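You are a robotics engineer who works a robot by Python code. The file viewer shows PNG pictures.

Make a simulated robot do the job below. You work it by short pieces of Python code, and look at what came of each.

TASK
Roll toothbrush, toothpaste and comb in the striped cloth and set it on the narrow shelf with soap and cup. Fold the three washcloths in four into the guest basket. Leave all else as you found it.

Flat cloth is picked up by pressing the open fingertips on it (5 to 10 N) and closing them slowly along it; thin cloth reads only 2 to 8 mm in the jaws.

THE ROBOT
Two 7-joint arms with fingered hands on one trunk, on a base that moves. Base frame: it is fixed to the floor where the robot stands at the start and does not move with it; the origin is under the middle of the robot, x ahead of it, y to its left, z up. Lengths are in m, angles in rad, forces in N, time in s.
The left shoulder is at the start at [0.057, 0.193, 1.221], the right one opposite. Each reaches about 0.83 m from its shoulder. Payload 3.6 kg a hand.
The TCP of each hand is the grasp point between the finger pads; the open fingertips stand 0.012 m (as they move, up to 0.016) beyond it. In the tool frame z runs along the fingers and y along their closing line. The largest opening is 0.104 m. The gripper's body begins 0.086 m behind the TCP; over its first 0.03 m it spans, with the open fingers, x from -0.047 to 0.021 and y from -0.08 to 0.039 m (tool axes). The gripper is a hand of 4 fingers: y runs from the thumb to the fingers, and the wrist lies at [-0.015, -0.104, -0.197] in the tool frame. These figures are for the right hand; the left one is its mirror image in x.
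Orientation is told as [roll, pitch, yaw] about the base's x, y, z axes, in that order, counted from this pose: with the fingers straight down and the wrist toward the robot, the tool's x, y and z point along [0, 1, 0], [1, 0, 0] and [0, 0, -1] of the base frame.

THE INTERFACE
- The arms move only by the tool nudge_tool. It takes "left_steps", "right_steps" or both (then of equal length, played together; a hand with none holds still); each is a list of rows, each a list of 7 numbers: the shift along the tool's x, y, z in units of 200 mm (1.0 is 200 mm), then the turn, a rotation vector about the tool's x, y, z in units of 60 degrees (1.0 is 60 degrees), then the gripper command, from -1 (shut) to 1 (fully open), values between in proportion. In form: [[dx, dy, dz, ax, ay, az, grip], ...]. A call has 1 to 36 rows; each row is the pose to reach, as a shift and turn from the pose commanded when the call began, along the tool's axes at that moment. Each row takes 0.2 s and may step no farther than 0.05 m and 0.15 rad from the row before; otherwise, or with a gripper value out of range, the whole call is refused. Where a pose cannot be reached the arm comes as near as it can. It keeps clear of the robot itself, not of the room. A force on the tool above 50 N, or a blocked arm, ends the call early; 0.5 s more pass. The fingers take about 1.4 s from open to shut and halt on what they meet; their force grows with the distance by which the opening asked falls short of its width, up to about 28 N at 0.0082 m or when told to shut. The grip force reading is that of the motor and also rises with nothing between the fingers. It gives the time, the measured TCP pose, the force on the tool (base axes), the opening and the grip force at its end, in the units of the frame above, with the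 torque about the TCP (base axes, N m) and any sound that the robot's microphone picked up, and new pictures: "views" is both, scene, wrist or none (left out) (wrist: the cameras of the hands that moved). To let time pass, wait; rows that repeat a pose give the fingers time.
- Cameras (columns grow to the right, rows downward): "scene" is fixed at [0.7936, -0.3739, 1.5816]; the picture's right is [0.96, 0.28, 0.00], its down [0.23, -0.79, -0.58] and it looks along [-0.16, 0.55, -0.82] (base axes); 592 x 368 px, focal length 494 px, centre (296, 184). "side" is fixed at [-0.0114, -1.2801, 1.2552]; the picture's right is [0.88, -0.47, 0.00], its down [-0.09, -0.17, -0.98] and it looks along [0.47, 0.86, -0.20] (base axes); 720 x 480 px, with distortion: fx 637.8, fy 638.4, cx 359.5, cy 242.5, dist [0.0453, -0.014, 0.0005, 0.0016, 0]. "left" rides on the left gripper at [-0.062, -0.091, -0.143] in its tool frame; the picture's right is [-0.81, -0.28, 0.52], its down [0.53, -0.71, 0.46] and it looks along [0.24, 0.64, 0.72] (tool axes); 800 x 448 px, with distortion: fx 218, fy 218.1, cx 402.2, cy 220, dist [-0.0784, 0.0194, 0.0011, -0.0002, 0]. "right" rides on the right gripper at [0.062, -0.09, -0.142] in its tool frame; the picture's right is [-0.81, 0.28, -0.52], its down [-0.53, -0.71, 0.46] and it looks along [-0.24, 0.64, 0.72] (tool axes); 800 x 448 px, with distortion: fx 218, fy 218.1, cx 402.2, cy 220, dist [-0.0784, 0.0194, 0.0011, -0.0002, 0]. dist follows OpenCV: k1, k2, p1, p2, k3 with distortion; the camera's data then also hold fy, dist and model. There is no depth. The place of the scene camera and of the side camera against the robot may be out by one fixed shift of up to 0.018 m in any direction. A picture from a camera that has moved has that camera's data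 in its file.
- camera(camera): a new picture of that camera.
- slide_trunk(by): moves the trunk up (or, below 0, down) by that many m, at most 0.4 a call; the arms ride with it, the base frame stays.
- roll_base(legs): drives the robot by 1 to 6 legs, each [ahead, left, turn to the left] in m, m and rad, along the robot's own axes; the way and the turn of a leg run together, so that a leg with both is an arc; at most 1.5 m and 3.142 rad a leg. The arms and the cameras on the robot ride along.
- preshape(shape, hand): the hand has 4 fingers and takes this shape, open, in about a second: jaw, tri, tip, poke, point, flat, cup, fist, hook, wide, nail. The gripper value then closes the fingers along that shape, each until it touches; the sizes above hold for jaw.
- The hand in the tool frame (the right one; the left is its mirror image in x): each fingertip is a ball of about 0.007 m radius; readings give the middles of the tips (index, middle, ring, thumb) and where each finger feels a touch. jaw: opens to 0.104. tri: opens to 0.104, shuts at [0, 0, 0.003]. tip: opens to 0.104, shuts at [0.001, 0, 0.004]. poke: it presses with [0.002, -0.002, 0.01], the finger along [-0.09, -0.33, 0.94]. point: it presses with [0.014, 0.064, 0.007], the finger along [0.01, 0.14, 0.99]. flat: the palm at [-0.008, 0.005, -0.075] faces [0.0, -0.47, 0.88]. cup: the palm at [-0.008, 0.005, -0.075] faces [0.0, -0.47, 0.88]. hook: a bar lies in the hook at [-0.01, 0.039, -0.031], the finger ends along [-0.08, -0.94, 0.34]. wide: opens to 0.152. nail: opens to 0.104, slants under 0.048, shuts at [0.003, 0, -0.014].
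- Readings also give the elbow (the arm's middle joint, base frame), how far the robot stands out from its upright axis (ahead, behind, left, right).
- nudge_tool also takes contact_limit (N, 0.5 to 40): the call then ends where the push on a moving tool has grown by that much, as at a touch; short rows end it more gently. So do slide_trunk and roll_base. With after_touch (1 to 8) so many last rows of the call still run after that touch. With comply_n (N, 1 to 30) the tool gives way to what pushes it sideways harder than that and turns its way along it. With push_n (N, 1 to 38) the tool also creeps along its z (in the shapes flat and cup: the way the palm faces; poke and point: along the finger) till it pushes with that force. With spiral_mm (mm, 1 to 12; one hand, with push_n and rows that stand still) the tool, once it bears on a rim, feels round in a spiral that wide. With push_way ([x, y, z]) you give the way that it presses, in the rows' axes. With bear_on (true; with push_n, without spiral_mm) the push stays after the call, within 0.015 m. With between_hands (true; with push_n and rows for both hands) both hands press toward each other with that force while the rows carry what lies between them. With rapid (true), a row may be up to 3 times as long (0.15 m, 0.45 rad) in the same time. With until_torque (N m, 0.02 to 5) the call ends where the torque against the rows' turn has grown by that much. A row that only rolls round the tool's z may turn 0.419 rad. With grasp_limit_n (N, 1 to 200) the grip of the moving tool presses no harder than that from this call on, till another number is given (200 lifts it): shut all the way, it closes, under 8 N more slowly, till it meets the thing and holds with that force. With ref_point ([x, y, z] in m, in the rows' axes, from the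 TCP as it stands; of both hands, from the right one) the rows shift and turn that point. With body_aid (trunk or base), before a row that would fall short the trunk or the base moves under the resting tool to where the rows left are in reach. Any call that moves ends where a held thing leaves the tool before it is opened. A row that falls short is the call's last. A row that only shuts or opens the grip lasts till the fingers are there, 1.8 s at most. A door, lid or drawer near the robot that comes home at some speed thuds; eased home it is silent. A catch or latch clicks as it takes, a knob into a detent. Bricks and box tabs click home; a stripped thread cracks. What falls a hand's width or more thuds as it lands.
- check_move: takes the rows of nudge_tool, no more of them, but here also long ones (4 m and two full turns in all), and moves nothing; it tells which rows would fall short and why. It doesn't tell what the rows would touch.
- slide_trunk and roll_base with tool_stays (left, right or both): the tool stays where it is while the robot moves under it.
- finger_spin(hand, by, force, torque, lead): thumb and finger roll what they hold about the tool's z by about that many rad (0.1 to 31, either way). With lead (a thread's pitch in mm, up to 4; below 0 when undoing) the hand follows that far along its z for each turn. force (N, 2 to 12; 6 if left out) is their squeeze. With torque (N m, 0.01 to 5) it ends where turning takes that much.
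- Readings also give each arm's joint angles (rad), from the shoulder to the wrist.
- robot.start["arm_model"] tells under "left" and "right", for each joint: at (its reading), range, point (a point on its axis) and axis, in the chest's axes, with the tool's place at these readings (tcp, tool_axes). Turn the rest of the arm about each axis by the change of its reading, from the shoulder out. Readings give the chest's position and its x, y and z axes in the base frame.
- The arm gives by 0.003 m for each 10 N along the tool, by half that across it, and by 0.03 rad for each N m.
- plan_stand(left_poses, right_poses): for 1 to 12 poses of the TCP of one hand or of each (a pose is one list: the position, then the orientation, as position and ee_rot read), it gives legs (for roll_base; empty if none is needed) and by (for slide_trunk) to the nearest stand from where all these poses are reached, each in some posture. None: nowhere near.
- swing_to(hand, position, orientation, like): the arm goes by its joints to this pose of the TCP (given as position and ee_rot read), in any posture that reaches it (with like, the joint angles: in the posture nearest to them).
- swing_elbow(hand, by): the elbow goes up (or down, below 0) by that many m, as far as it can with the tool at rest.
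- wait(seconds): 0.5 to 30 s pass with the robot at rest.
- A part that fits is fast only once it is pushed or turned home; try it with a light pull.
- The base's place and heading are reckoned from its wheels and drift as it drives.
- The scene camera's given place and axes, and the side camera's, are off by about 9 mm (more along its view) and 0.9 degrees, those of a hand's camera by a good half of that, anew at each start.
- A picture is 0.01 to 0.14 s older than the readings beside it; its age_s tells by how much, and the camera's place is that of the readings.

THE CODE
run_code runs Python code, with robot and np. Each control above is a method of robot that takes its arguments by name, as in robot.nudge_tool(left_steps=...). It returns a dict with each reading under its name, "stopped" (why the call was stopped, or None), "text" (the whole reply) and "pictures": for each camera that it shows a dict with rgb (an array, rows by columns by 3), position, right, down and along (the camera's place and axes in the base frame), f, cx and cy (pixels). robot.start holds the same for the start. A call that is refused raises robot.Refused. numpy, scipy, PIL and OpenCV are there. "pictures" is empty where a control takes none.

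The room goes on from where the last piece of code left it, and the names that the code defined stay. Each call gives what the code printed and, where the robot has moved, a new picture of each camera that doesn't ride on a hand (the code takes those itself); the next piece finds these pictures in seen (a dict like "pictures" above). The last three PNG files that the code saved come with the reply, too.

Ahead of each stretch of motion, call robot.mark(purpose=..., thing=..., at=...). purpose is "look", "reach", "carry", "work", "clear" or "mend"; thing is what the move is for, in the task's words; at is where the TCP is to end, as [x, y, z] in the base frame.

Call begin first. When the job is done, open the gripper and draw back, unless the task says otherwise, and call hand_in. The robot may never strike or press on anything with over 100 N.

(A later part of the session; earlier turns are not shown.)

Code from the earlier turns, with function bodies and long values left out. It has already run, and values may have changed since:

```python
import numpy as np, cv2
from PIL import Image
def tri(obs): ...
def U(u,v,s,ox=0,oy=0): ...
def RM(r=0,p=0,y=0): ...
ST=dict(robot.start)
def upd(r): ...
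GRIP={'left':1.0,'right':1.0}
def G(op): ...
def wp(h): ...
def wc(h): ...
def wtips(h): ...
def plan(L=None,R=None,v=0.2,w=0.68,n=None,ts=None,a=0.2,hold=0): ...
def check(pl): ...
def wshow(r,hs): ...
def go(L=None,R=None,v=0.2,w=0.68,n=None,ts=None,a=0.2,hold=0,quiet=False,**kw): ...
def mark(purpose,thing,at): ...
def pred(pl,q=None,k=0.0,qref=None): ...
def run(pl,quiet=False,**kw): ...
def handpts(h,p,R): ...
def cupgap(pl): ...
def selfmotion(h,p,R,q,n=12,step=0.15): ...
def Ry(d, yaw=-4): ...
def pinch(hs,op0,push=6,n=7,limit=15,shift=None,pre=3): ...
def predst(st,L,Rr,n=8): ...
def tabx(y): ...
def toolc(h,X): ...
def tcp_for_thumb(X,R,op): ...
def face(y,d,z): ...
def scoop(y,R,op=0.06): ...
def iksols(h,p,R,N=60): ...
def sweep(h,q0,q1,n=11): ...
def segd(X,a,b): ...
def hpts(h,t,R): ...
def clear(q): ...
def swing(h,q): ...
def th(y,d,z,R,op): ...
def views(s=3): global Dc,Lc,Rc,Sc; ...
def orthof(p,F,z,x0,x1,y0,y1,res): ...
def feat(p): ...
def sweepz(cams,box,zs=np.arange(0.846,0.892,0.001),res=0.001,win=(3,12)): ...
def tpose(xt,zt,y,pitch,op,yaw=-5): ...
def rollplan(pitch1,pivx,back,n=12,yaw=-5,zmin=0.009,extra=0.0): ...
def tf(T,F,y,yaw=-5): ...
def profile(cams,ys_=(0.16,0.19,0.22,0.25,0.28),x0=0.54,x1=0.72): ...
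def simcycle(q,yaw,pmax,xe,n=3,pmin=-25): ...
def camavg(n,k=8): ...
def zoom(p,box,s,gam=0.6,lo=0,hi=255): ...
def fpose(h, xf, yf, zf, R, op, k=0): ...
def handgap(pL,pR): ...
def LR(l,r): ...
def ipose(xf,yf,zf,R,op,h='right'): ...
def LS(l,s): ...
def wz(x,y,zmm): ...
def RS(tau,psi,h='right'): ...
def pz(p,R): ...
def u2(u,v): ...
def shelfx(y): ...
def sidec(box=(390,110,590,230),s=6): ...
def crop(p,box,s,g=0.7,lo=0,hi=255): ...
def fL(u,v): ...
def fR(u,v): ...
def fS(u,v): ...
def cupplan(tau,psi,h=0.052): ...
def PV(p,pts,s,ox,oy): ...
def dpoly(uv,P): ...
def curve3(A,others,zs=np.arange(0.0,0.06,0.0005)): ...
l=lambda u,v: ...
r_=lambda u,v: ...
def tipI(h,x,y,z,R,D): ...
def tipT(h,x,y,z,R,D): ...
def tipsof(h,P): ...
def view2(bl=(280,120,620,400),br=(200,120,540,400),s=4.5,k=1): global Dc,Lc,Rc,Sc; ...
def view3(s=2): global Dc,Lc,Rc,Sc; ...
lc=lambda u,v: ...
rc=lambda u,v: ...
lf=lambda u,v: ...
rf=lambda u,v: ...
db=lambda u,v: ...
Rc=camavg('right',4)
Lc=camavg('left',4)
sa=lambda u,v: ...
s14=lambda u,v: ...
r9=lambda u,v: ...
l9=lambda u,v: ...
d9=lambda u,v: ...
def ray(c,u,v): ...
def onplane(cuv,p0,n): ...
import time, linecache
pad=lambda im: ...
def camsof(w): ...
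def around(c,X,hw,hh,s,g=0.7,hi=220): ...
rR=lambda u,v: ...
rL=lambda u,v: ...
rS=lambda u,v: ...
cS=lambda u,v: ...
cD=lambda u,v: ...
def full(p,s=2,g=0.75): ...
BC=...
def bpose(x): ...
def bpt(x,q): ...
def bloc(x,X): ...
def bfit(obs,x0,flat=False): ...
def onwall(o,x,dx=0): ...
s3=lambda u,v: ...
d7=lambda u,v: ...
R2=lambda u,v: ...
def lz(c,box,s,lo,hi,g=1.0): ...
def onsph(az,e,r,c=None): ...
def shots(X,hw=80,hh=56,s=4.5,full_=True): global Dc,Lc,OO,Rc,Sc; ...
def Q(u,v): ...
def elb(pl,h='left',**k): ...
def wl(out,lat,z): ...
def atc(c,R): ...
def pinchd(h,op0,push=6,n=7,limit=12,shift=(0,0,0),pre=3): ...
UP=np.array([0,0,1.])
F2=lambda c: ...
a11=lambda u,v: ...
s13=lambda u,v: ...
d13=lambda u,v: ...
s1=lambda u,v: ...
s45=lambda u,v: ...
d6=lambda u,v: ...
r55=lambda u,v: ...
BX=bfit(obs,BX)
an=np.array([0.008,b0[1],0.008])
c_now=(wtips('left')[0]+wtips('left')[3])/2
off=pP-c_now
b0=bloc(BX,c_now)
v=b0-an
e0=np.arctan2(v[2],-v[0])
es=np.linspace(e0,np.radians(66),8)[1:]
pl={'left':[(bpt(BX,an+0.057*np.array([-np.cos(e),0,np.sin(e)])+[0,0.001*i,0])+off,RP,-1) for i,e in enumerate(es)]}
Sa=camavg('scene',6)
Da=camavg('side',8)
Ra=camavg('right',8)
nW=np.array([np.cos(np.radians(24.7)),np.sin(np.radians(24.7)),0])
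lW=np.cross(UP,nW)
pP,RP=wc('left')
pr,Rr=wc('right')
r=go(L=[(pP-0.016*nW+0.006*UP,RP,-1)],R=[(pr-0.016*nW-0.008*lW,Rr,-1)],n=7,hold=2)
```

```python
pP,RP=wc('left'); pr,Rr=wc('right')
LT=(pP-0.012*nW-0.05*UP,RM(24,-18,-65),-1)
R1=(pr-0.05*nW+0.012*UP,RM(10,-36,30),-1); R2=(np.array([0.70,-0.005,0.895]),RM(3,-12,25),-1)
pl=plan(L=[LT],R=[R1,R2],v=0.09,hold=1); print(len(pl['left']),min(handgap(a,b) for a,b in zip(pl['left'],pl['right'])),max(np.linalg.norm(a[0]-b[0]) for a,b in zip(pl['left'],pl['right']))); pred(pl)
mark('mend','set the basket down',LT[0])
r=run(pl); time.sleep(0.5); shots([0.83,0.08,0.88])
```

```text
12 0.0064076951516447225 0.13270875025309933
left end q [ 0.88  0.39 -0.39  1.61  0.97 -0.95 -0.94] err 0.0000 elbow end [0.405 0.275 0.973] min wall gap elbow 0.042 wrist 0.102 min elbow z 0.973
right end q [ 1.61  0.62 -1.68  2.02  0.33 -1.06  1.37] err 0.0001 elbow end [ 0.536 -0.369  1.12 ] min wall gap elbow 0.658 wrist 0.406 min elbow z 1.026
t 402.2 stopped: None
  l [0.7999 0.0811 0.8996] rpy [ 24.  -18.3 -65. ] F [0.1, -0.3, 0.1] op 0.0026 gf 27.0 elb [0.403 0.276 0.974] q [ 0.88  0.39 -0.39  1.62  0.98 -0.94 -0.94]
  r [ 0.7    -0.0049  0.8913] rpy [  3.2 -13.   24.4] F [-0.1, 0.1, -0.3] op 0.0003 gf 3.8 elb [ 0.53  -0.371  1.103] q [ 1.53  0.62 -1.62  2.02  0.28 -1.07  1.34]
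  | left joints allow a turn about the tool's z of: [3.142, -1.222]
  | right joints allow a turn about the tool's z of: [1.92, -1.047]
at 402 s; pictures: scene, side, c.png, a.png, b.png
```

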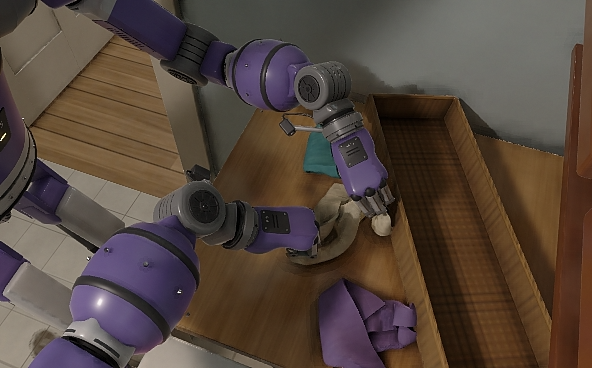

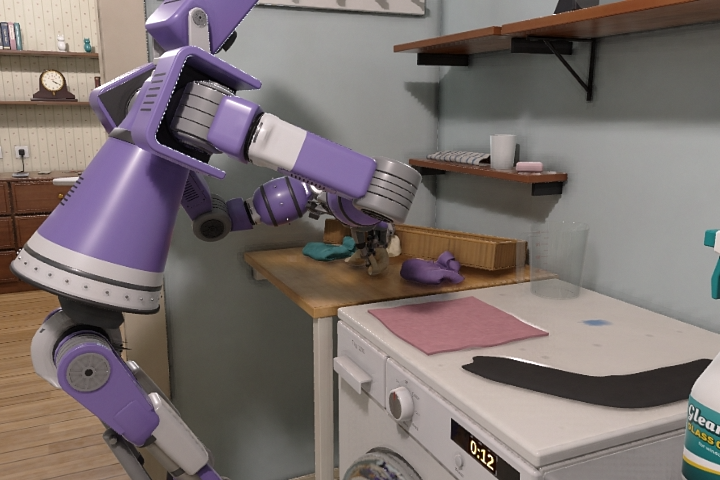

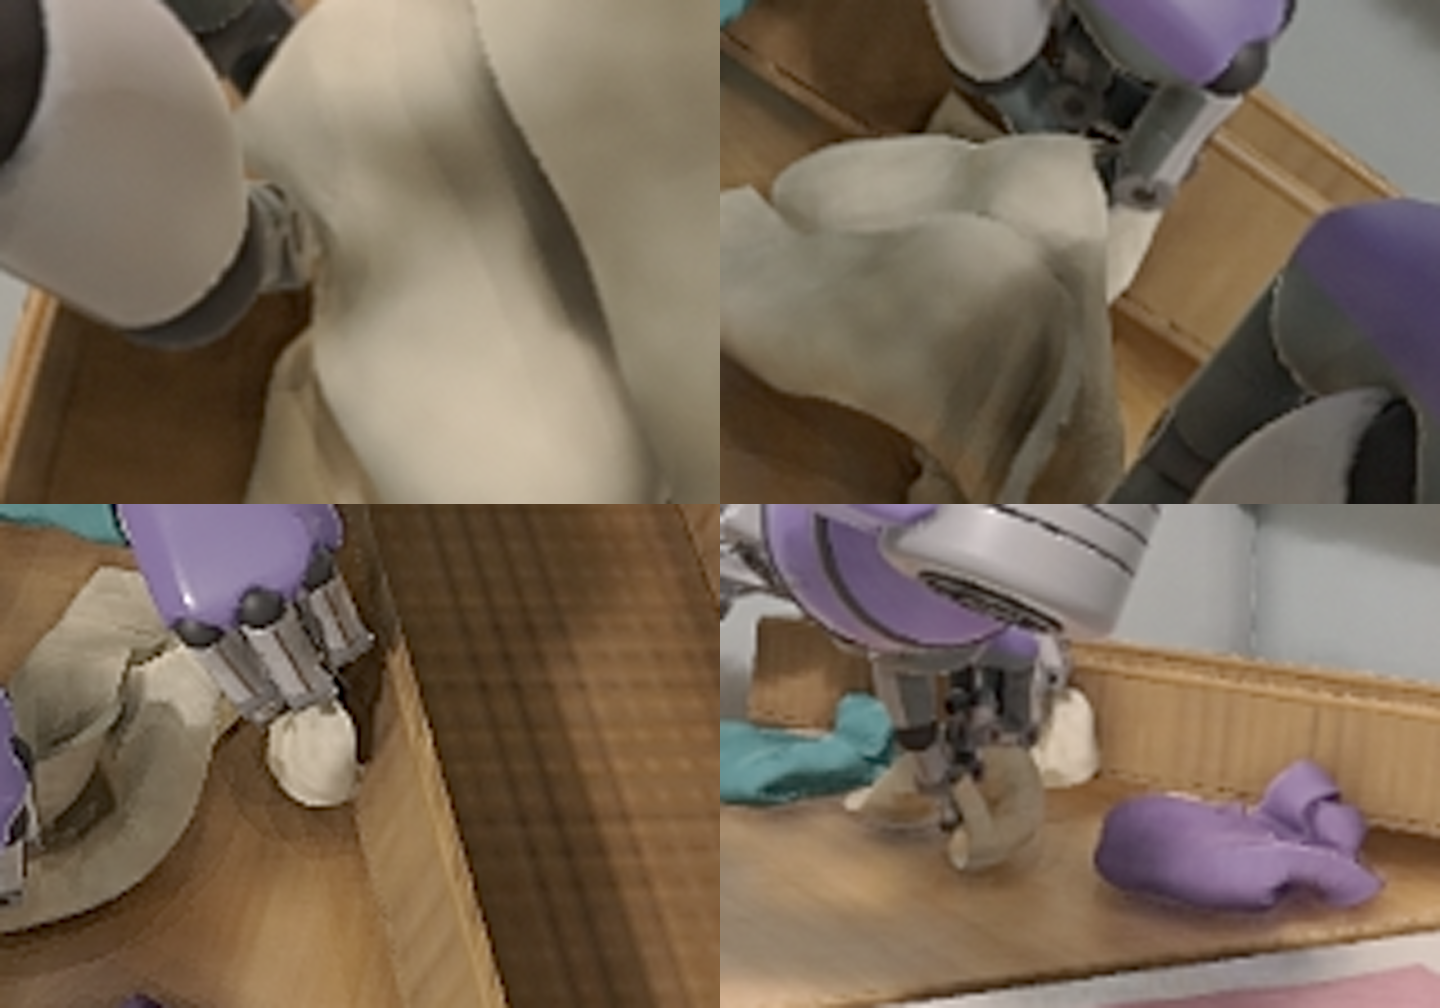

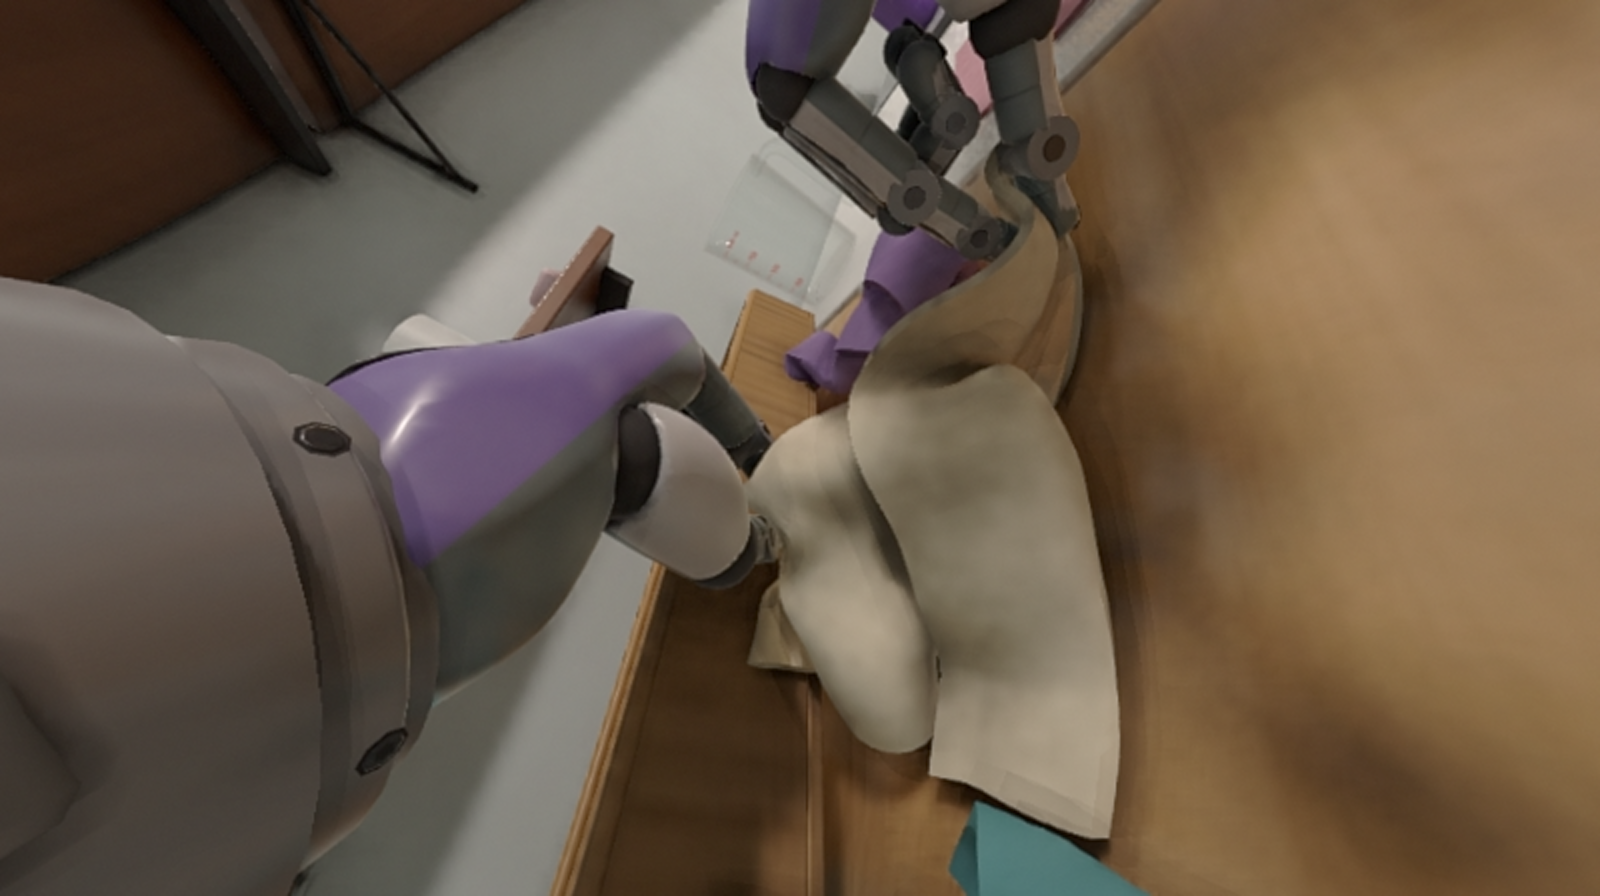

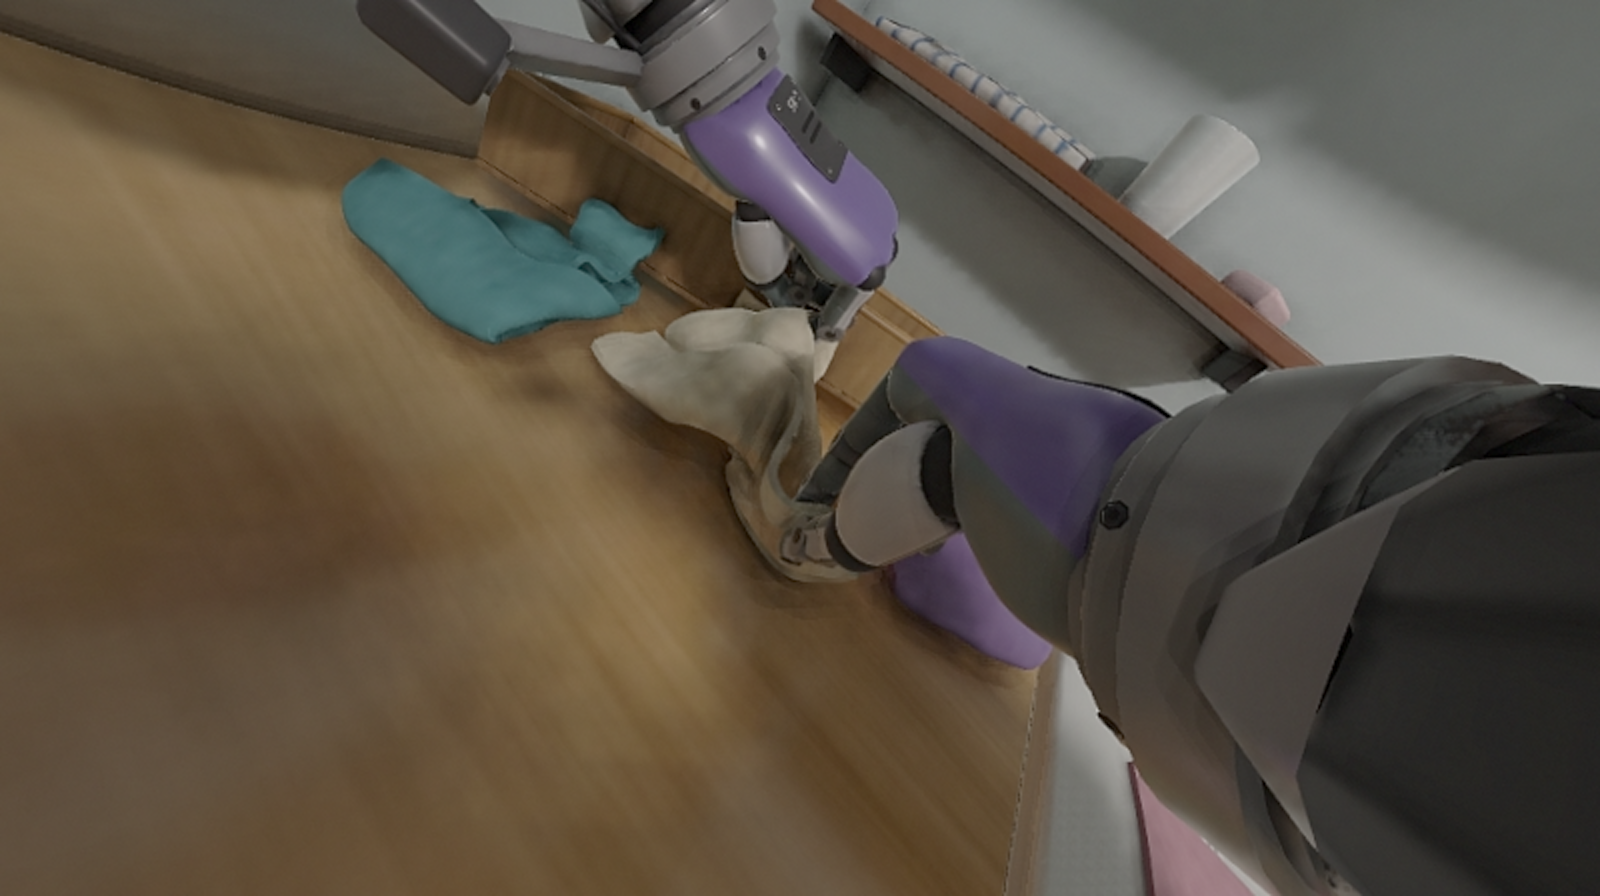

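```python
Sa=camavg('scene',8); Da=camavg('side',8); Ra=camavg('right',8)
Image.fromarray(lz(Sa,(280,80,580,368),4.5,0,200,0.8)).save('a.png')
Image.fromarray(lz(Da,(295,210,545,295),6.4,0,240,0.75)).save('b.png')
Image.fromarray(np.hstack([lz(Sa,(355,190,415,250),12,0,200,0.7),lz(Da,(368,218,428,278),12,0,240,0.7)])).save('c.png')
```

```text
at 402 s; pictures: a.png, b.png, c.png
```

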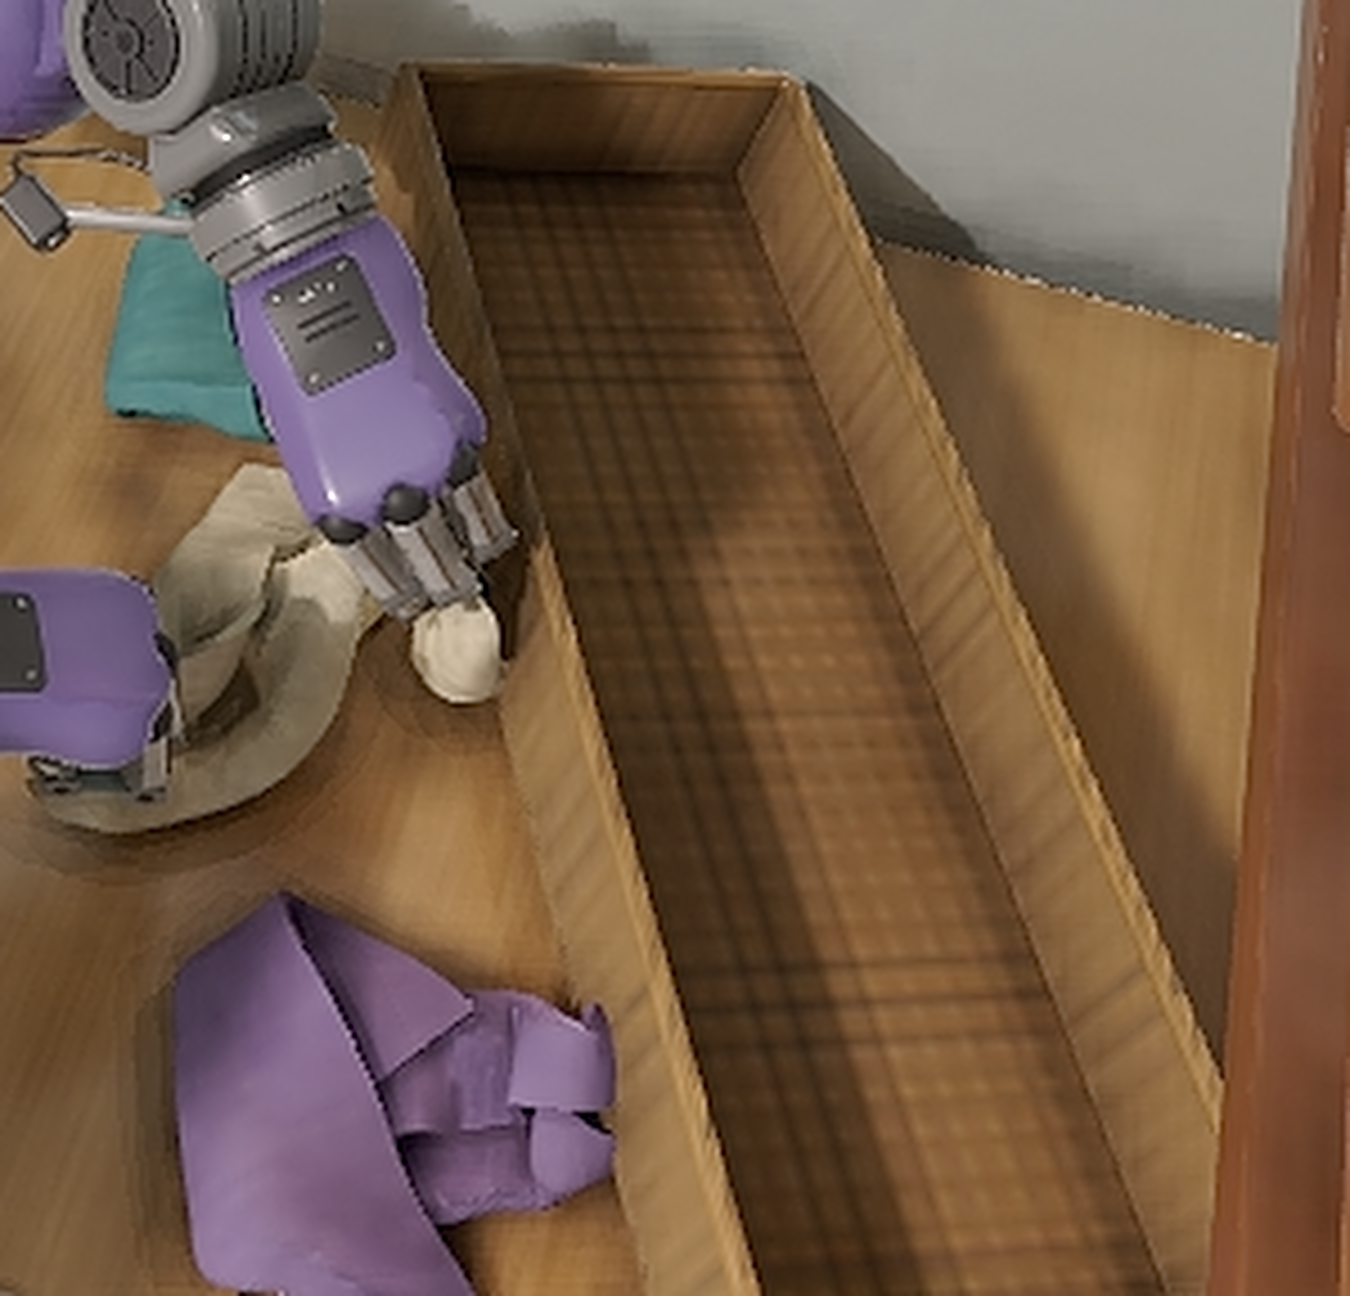

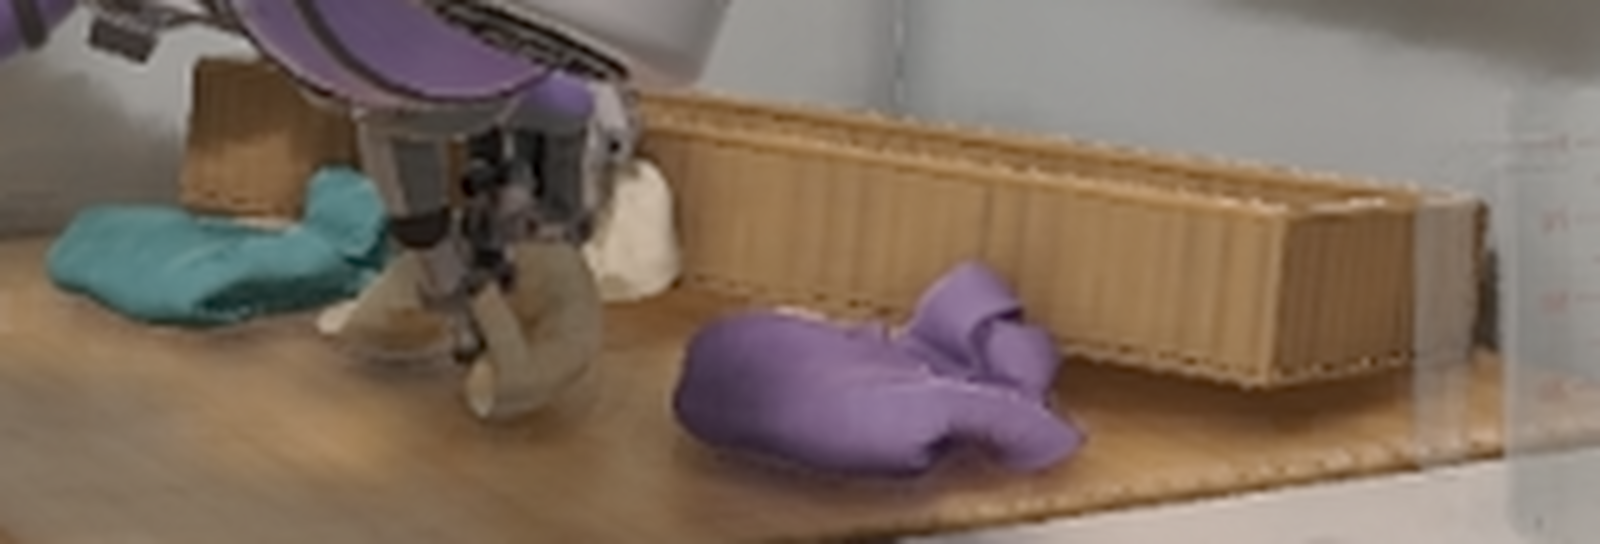

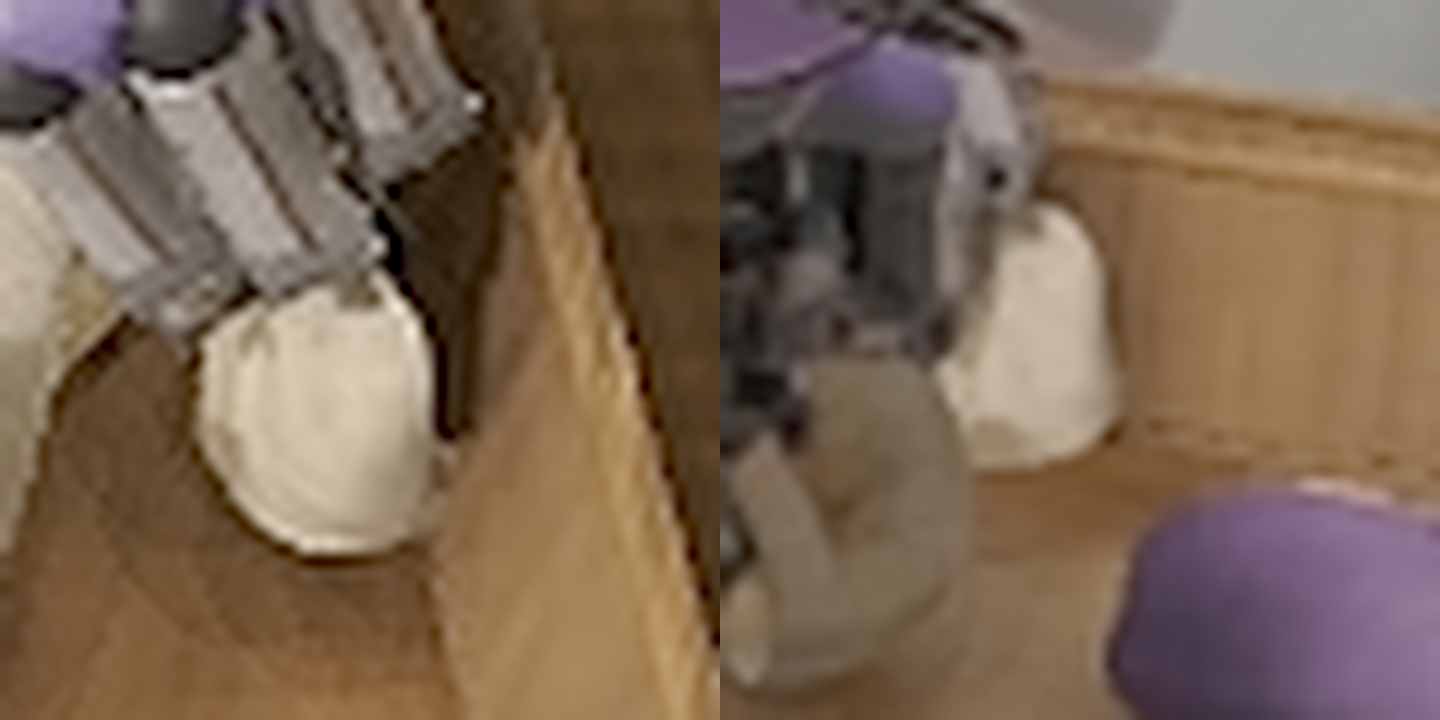

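```python
s45=lambda u,v:(Sa,)+U(u,v,4.5,280,80); d64=lambda u,v:(Da,)+U(u,v,6.4,295,210); l2,r2=F2(Lc),F2(Rc)
obs=[(s45(411,67),'FLt',None),(s45(795,80),'BLt',None),(s45(748,1280),'FLt','FRt'),(s45(648,1280),'FLb','FRb'),(s45(500,715),'FLb','FRb'),(s45(575,660),'FLt','FRt'),(s45(1205,1080),'BLt','BRt'),
(d64(1283,215),'FRt',None),(d64(1265,390),'FRb',None),(d64(700,130),'FLt','FRt'),(d64(198,62),'FLt',None),(d64(182,207),'FLb',None),(d64(720,296),'FLb','FRb'),
(r2(512,72),'FLt',None),(r2(478,158),'FLb',None),(r2(840,402),'FLb','FRb'),(r2(890,320),'FLt','FRt'),(l2(615,720),'FLt','FRt'),(l2(822,820),'FLb','FRb'),(l2(753,293),'FRt',None),(l2(815,315),'FRb',None)]
BX=bfit(obs,BX)
for k in BC: print(k,bpt(BX,k).round(3))
print('left tips',bloc(BX,wtips('left')[0]).round(3),bloc(BX,wtips('left')[3]).round(3))
c12s=lambda u,v:(Sa,)+U(u,v,12,355,190); c12d=lambda u,v:(Da,)+U(u-720,v,12,368,218)
X,e=tri([c12s(450,470),c12d(1120,400)]); print('B',bloc(BX,X).round(3),e)
for nm,o in [('corner',l2(750,665)),('hem',l2(762,600)),('B side',c12d(1120,400)),('purple top',d64(975,265)),('purple',d64(1022,305)),('purple low',d64(1055,345)),('purple S',s45(600,1010)),('purple S',s45(615,1100)),('purple S',s45(612,1170)),('teal',r2(662,232)),('teal',r2(595,200))]: print(nm,bloc(BX,onwall(o,BX)).round(3))
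```

```text
basket [ 0.8301  0.0715  0.8723 22.7805  9.0573 -0.0272] res [-1.7 -0.1  0.   0.4 -1.8 -1.9 -0.8 -0.3  2.2  0.1 -2.1 -0.3  0.4  0.5
 -0.2  0.1 -0.4 -0.2 -0.7  0.7  1.9 -0.8  1.   2.8  0.1 -2.1  0.1 -3.8
  5.1 -2.   1.6  1.7 -3.2 -3.9  0.   1.3  1.2  0.6 -0.9 -0.2 -2. ]
FLt [0.74  0.312 0.934]
FRt [ 0.939 -0.162  0.935]
BLt [0.892 0.376 0.908]
BRt [ 1.091 -0.098  0.908]
FLb [0.731 0.308 0.872]
FRb [ 0.93  -0.165  0.872]
BLb [0.883 0.372 0.846]
BRb [ 1.082 -0.102  0.846]
left tips [-0.033  0.027  0.021] [-0.017  0.022  0.034]
B [ 0.   -0.    0.01] [1.9, 1.9]
corner [0.    0.066 0.027]
hem [0.    0.04  0.025]
B side [-0.    -0.002  0.01 ]
purple top [ 0.    -0.135  0.028]
purple [ 0.    -0.156  0.016]
purple low [ 0.    -0.172  0.003]
purple S [ 0.    -0.129  0.015]
purple S [-0.    -0.157  0.009]
purple S [ 0.    -0.175 -0.006]
teal [0.    0.133 0.03 ]
teal [0.    0.18  0.024]
at 402 s; pictures: none, as the robot has not moved
```

```python
yw=BX[3]; nW=np.array([np.cos(np.radians(yw)),np.sin(np.radians(yw)),0]); lW=np.cross(UP,nW)
def wl(out,lat,z): p=np.array([BX[0],BX[1],0])-out*nW+lat*lW; p[2]=z; return p
Lnow=wc('left')+(-1,)
RG=RM(0,-2,yw+5)
GH=(wl(-0.012,-0.066,0.975),RG,G(0.06)); GD=(wl(-0.004,-0.066,0.868),RG,G(0.03))
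pr,Rr=wc('right')
W=[(pr+[0,-0.004,0.012],Rr,G(0.03)),(pr+[0.02,-0.012,0.075],RM(2,-10,25),G(0.06)),GH]
pl=plan(R=W,v=0.16); print(len(pl['right']),[round(float(handgap(Lnow,x)),3) for x in pl['right']],handgap(Lnow,GD),handgap((Lnow[0]+0.08*UP,Lnow[1]),GD))
pred({'right':pl['right']+[GD]}); check(pl)
```

```text
13 [0.042, 0.042, 0.041, 0.04, 0.043, 0.039, 0.03, 0.021, 0.018, 0.03, 0.031, 0.031, 0.032] 0.010797268829813321 0.015577780491933535
right end q [ 1.69  0.24 -1.61  1.07  0.98 -0.75  0.64] err 0.0001 elbow end [ 0.575 -0.257  1.132] min wall gap elbow 0.569 wrist 0.354 min elbow z 1.108
check 13 rows: every row is in reach
at 402 s; pictures: scene, side
```

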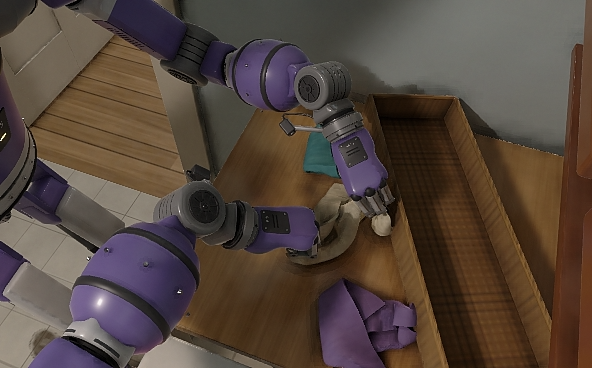

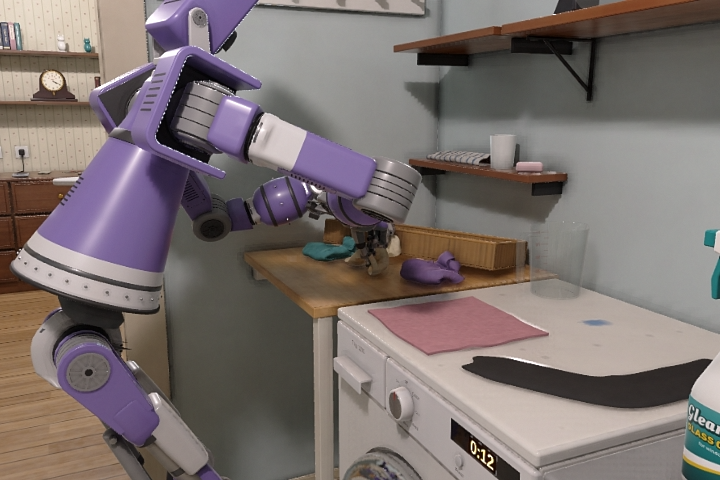

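```python
mark('mend','hold the basket down',GD[0])
r=run(pl,grasp_limit_n=200)
r=upd(robot.preshape(shape='jaw',hand='right')); GRIP['right']=1.0
wshow(r,['left','right']); shots([0.83,0.07,0.88])
```

```text
t 405.2 stopped: None
  r [0.8653 0.0137 0.9774] rpy [ 0.3 -2.8 27.4] F [0.7, 0.6, -0.1] op 0.059 gf 0.2 elb [ 0.581 -0.273  1.183] q [ 1.86  0.3  -1.53  1.21  1.08 -0.93  0.62]
  | right joints allow a turn about the tool's z of: [1.396, -0.873]
t 406.1 stopped: None
  l [0.7998 0.0812 0.8995] rpy [ 24.  -18.3 -65. ] F [0.3, -0.5, -0.1] op 0.0026 gf 28.3 elb [0.404 0.279 0.975] q [ 0.88  0.4  -0.39  1.62  0.98 -0.95 -0.94]
  r [0.8651 0.0132 0.977 ] rpy [ 0.2 -2.8 27.3] F [-0.3, -0.4, -0.7] op 0.0933 gf 0.1 elb [ 0.584 -0.276  1.184] q [ 1.86  0.3  -1.53  1.21  1.08 -0.93  0.63]
at 407 s; pictures: scene, side, c.png, a.png, b.png
```

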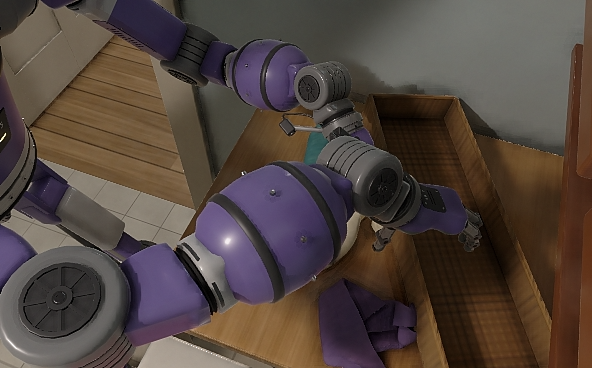

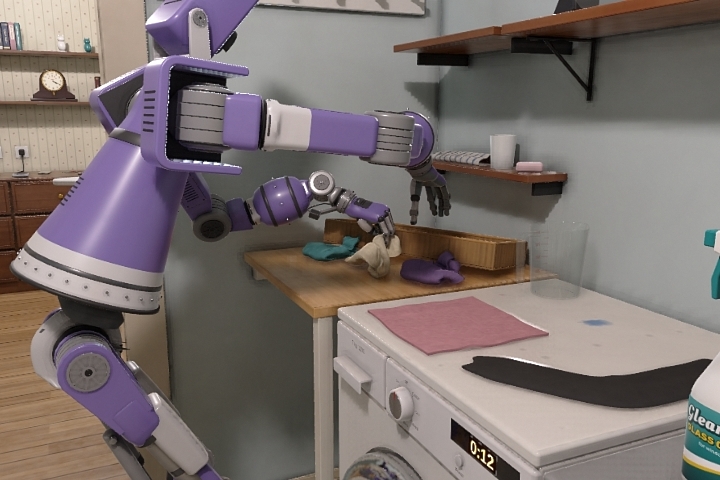

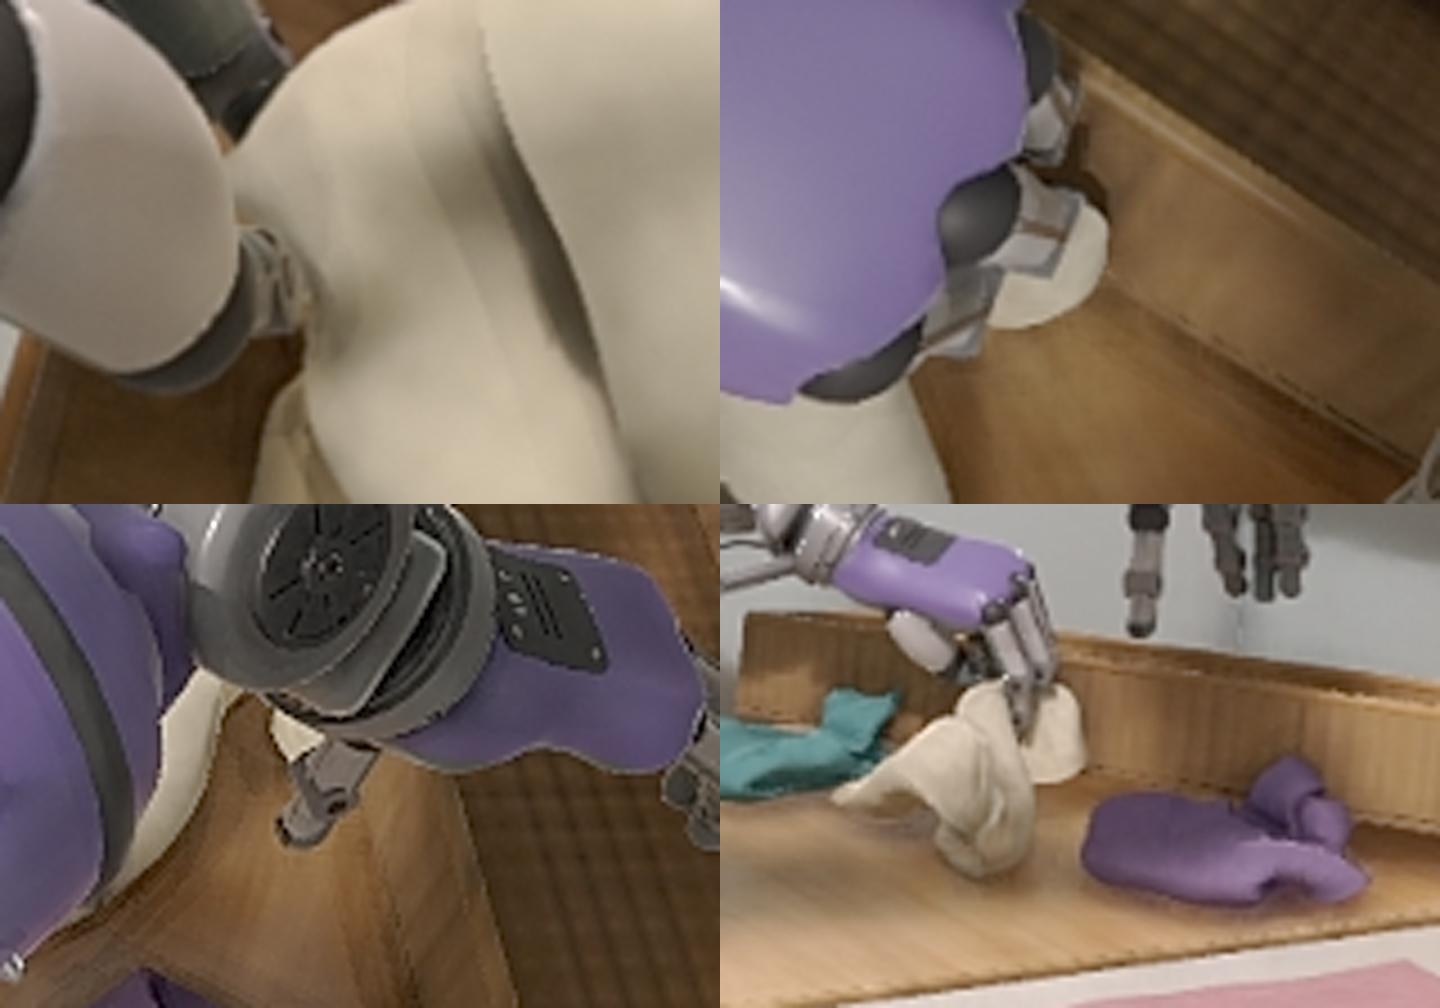

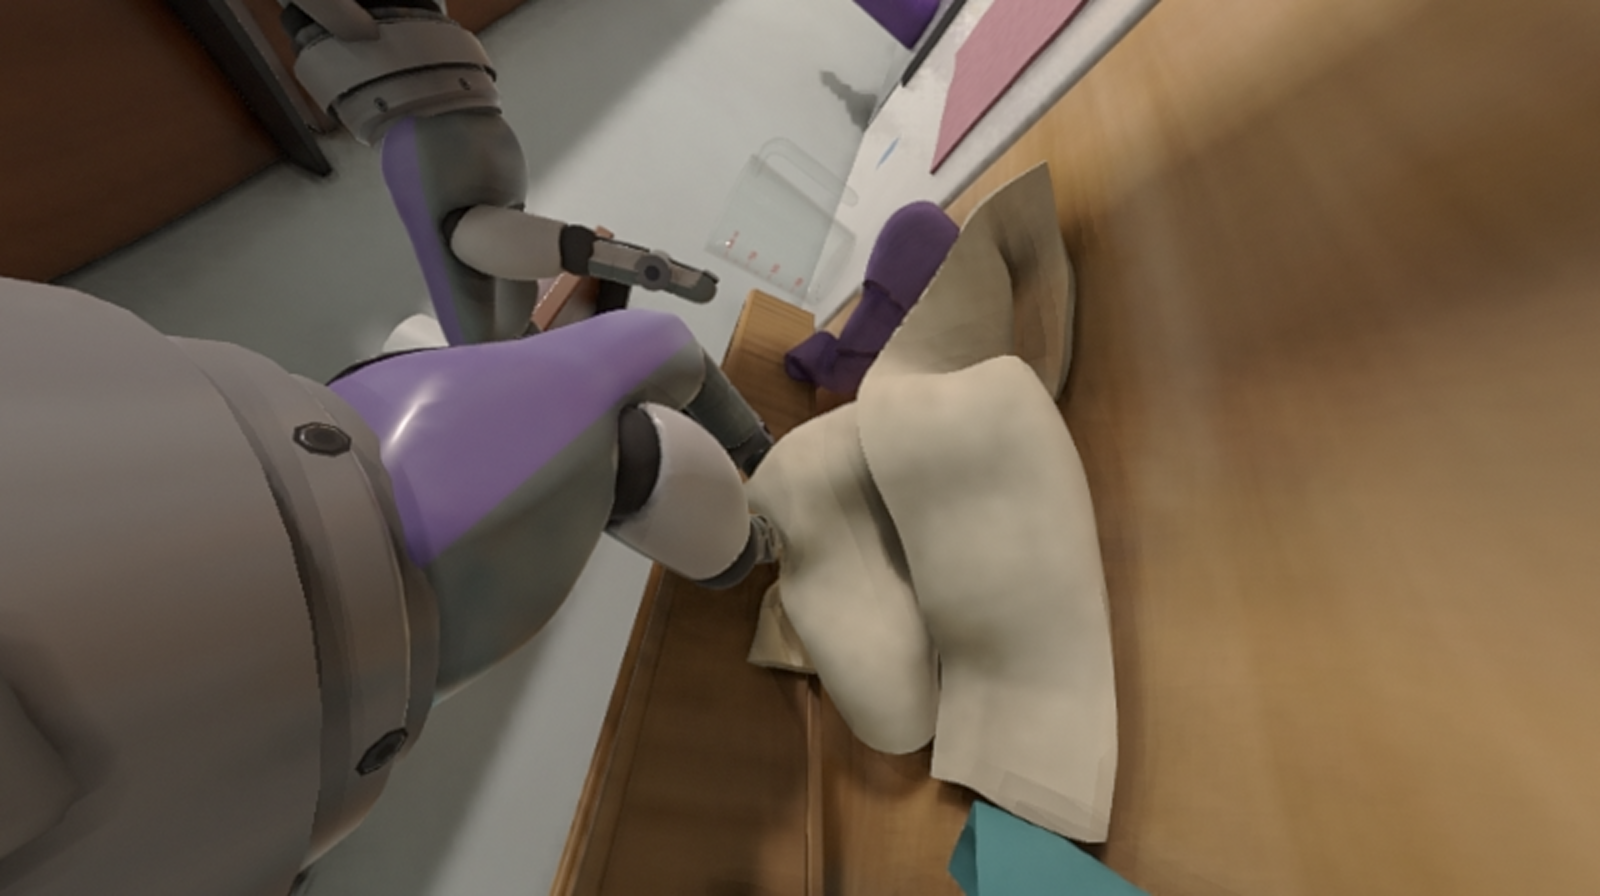

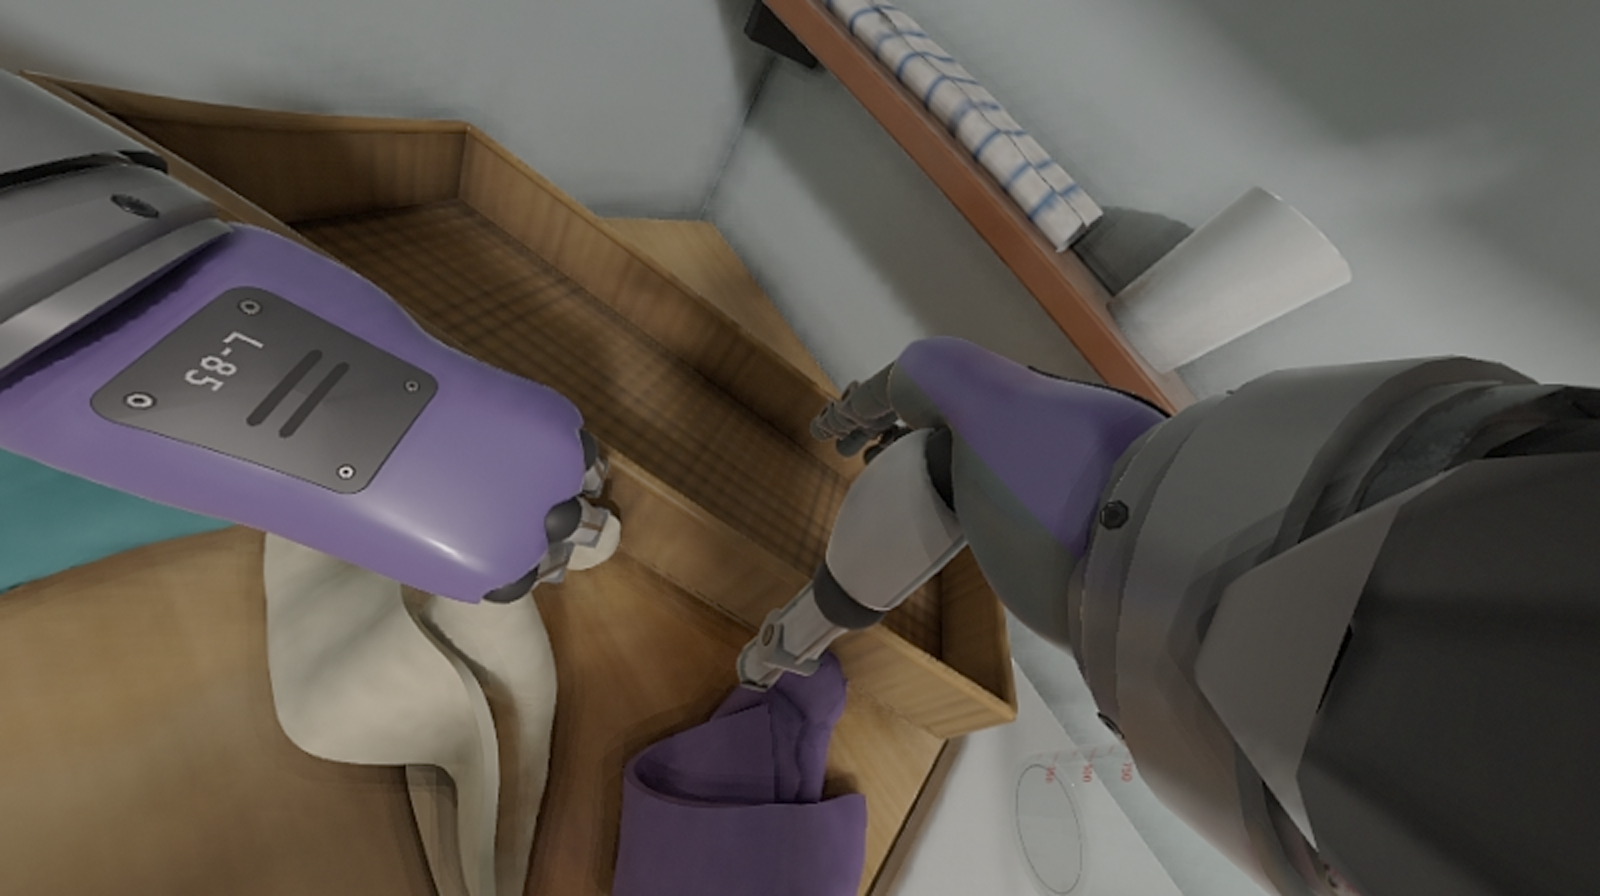

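```python
G1=(wl(-0.011,-0.072,0.93),RG,G(0.05)); G2=(wl(-0.006,-0.072,0.892),RG,G(0.036))
r=go(R=[G1,G2],v=0.1,quiet=True)
pP,RP=wc('left')
n=10
pl={'right':[(wl(-0.006+0.004*s,-0.072,0.892-0.03*s),RG,G(0.036-0.008*s)) for s in np.arange(1,n+1)/n],'left':[(pP-0.006*nW*min(1,1.5*s),RP,-1) for s in np.arange(1,n+1)/n]}
r=run(pl,contact_limit=12); print(wtips('right').round(3)); shots([0.83,0.07,0.88])
```

```text
t 413.6 stopped: stopped in row 10 (right hand): the force on the tool changed by as much as was asked; the commanded pose now lies on the row's line, as far along as the tool got
  r [0.8611 0.0065 0.8758] rpy [ 0.6 -3.7 27.2] F [-0.4, -1.0, 4.6] op 0.0269 gf 0.1 elb [ 0.574 -0.27   1.132] q [ 1.67  0.28 -1.57  1.12  0.94 -0.75  0.66]
  l [0.7939 0.0795 0.8984] rpy [ 24.  -18.3 -65. ] F [0.3, 1.2, -3.4] op 0.0026 gf 27.6 elb [0.4   0.275 0.968] q [ 0.86  0.4  -0.4   1.63  0.97 -0.94 -0.93]
  | right_touch: [[0.0103, 0.0223, 0.0123], -, -, -]
  | left joints allow a turn about the tool's z of: [2.793, -1.222]
  | right joints allow a turn about the tool's z of: [1.222, -0.873]
  | stopped in row 10 (right hand): the force on the tool changed by as much as was asked; the commanded pose now lies on the row's line, as far along as the tool got
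[[ 0.876  0.021  0.873]
 [ 0.886  0.007  0.874]
 [ 0.894 -0.007  0.877]
 [ 0.841 -0.004  0.871]]
at 414 s; pictures: scene, side, c.png, a.png, b.png
```

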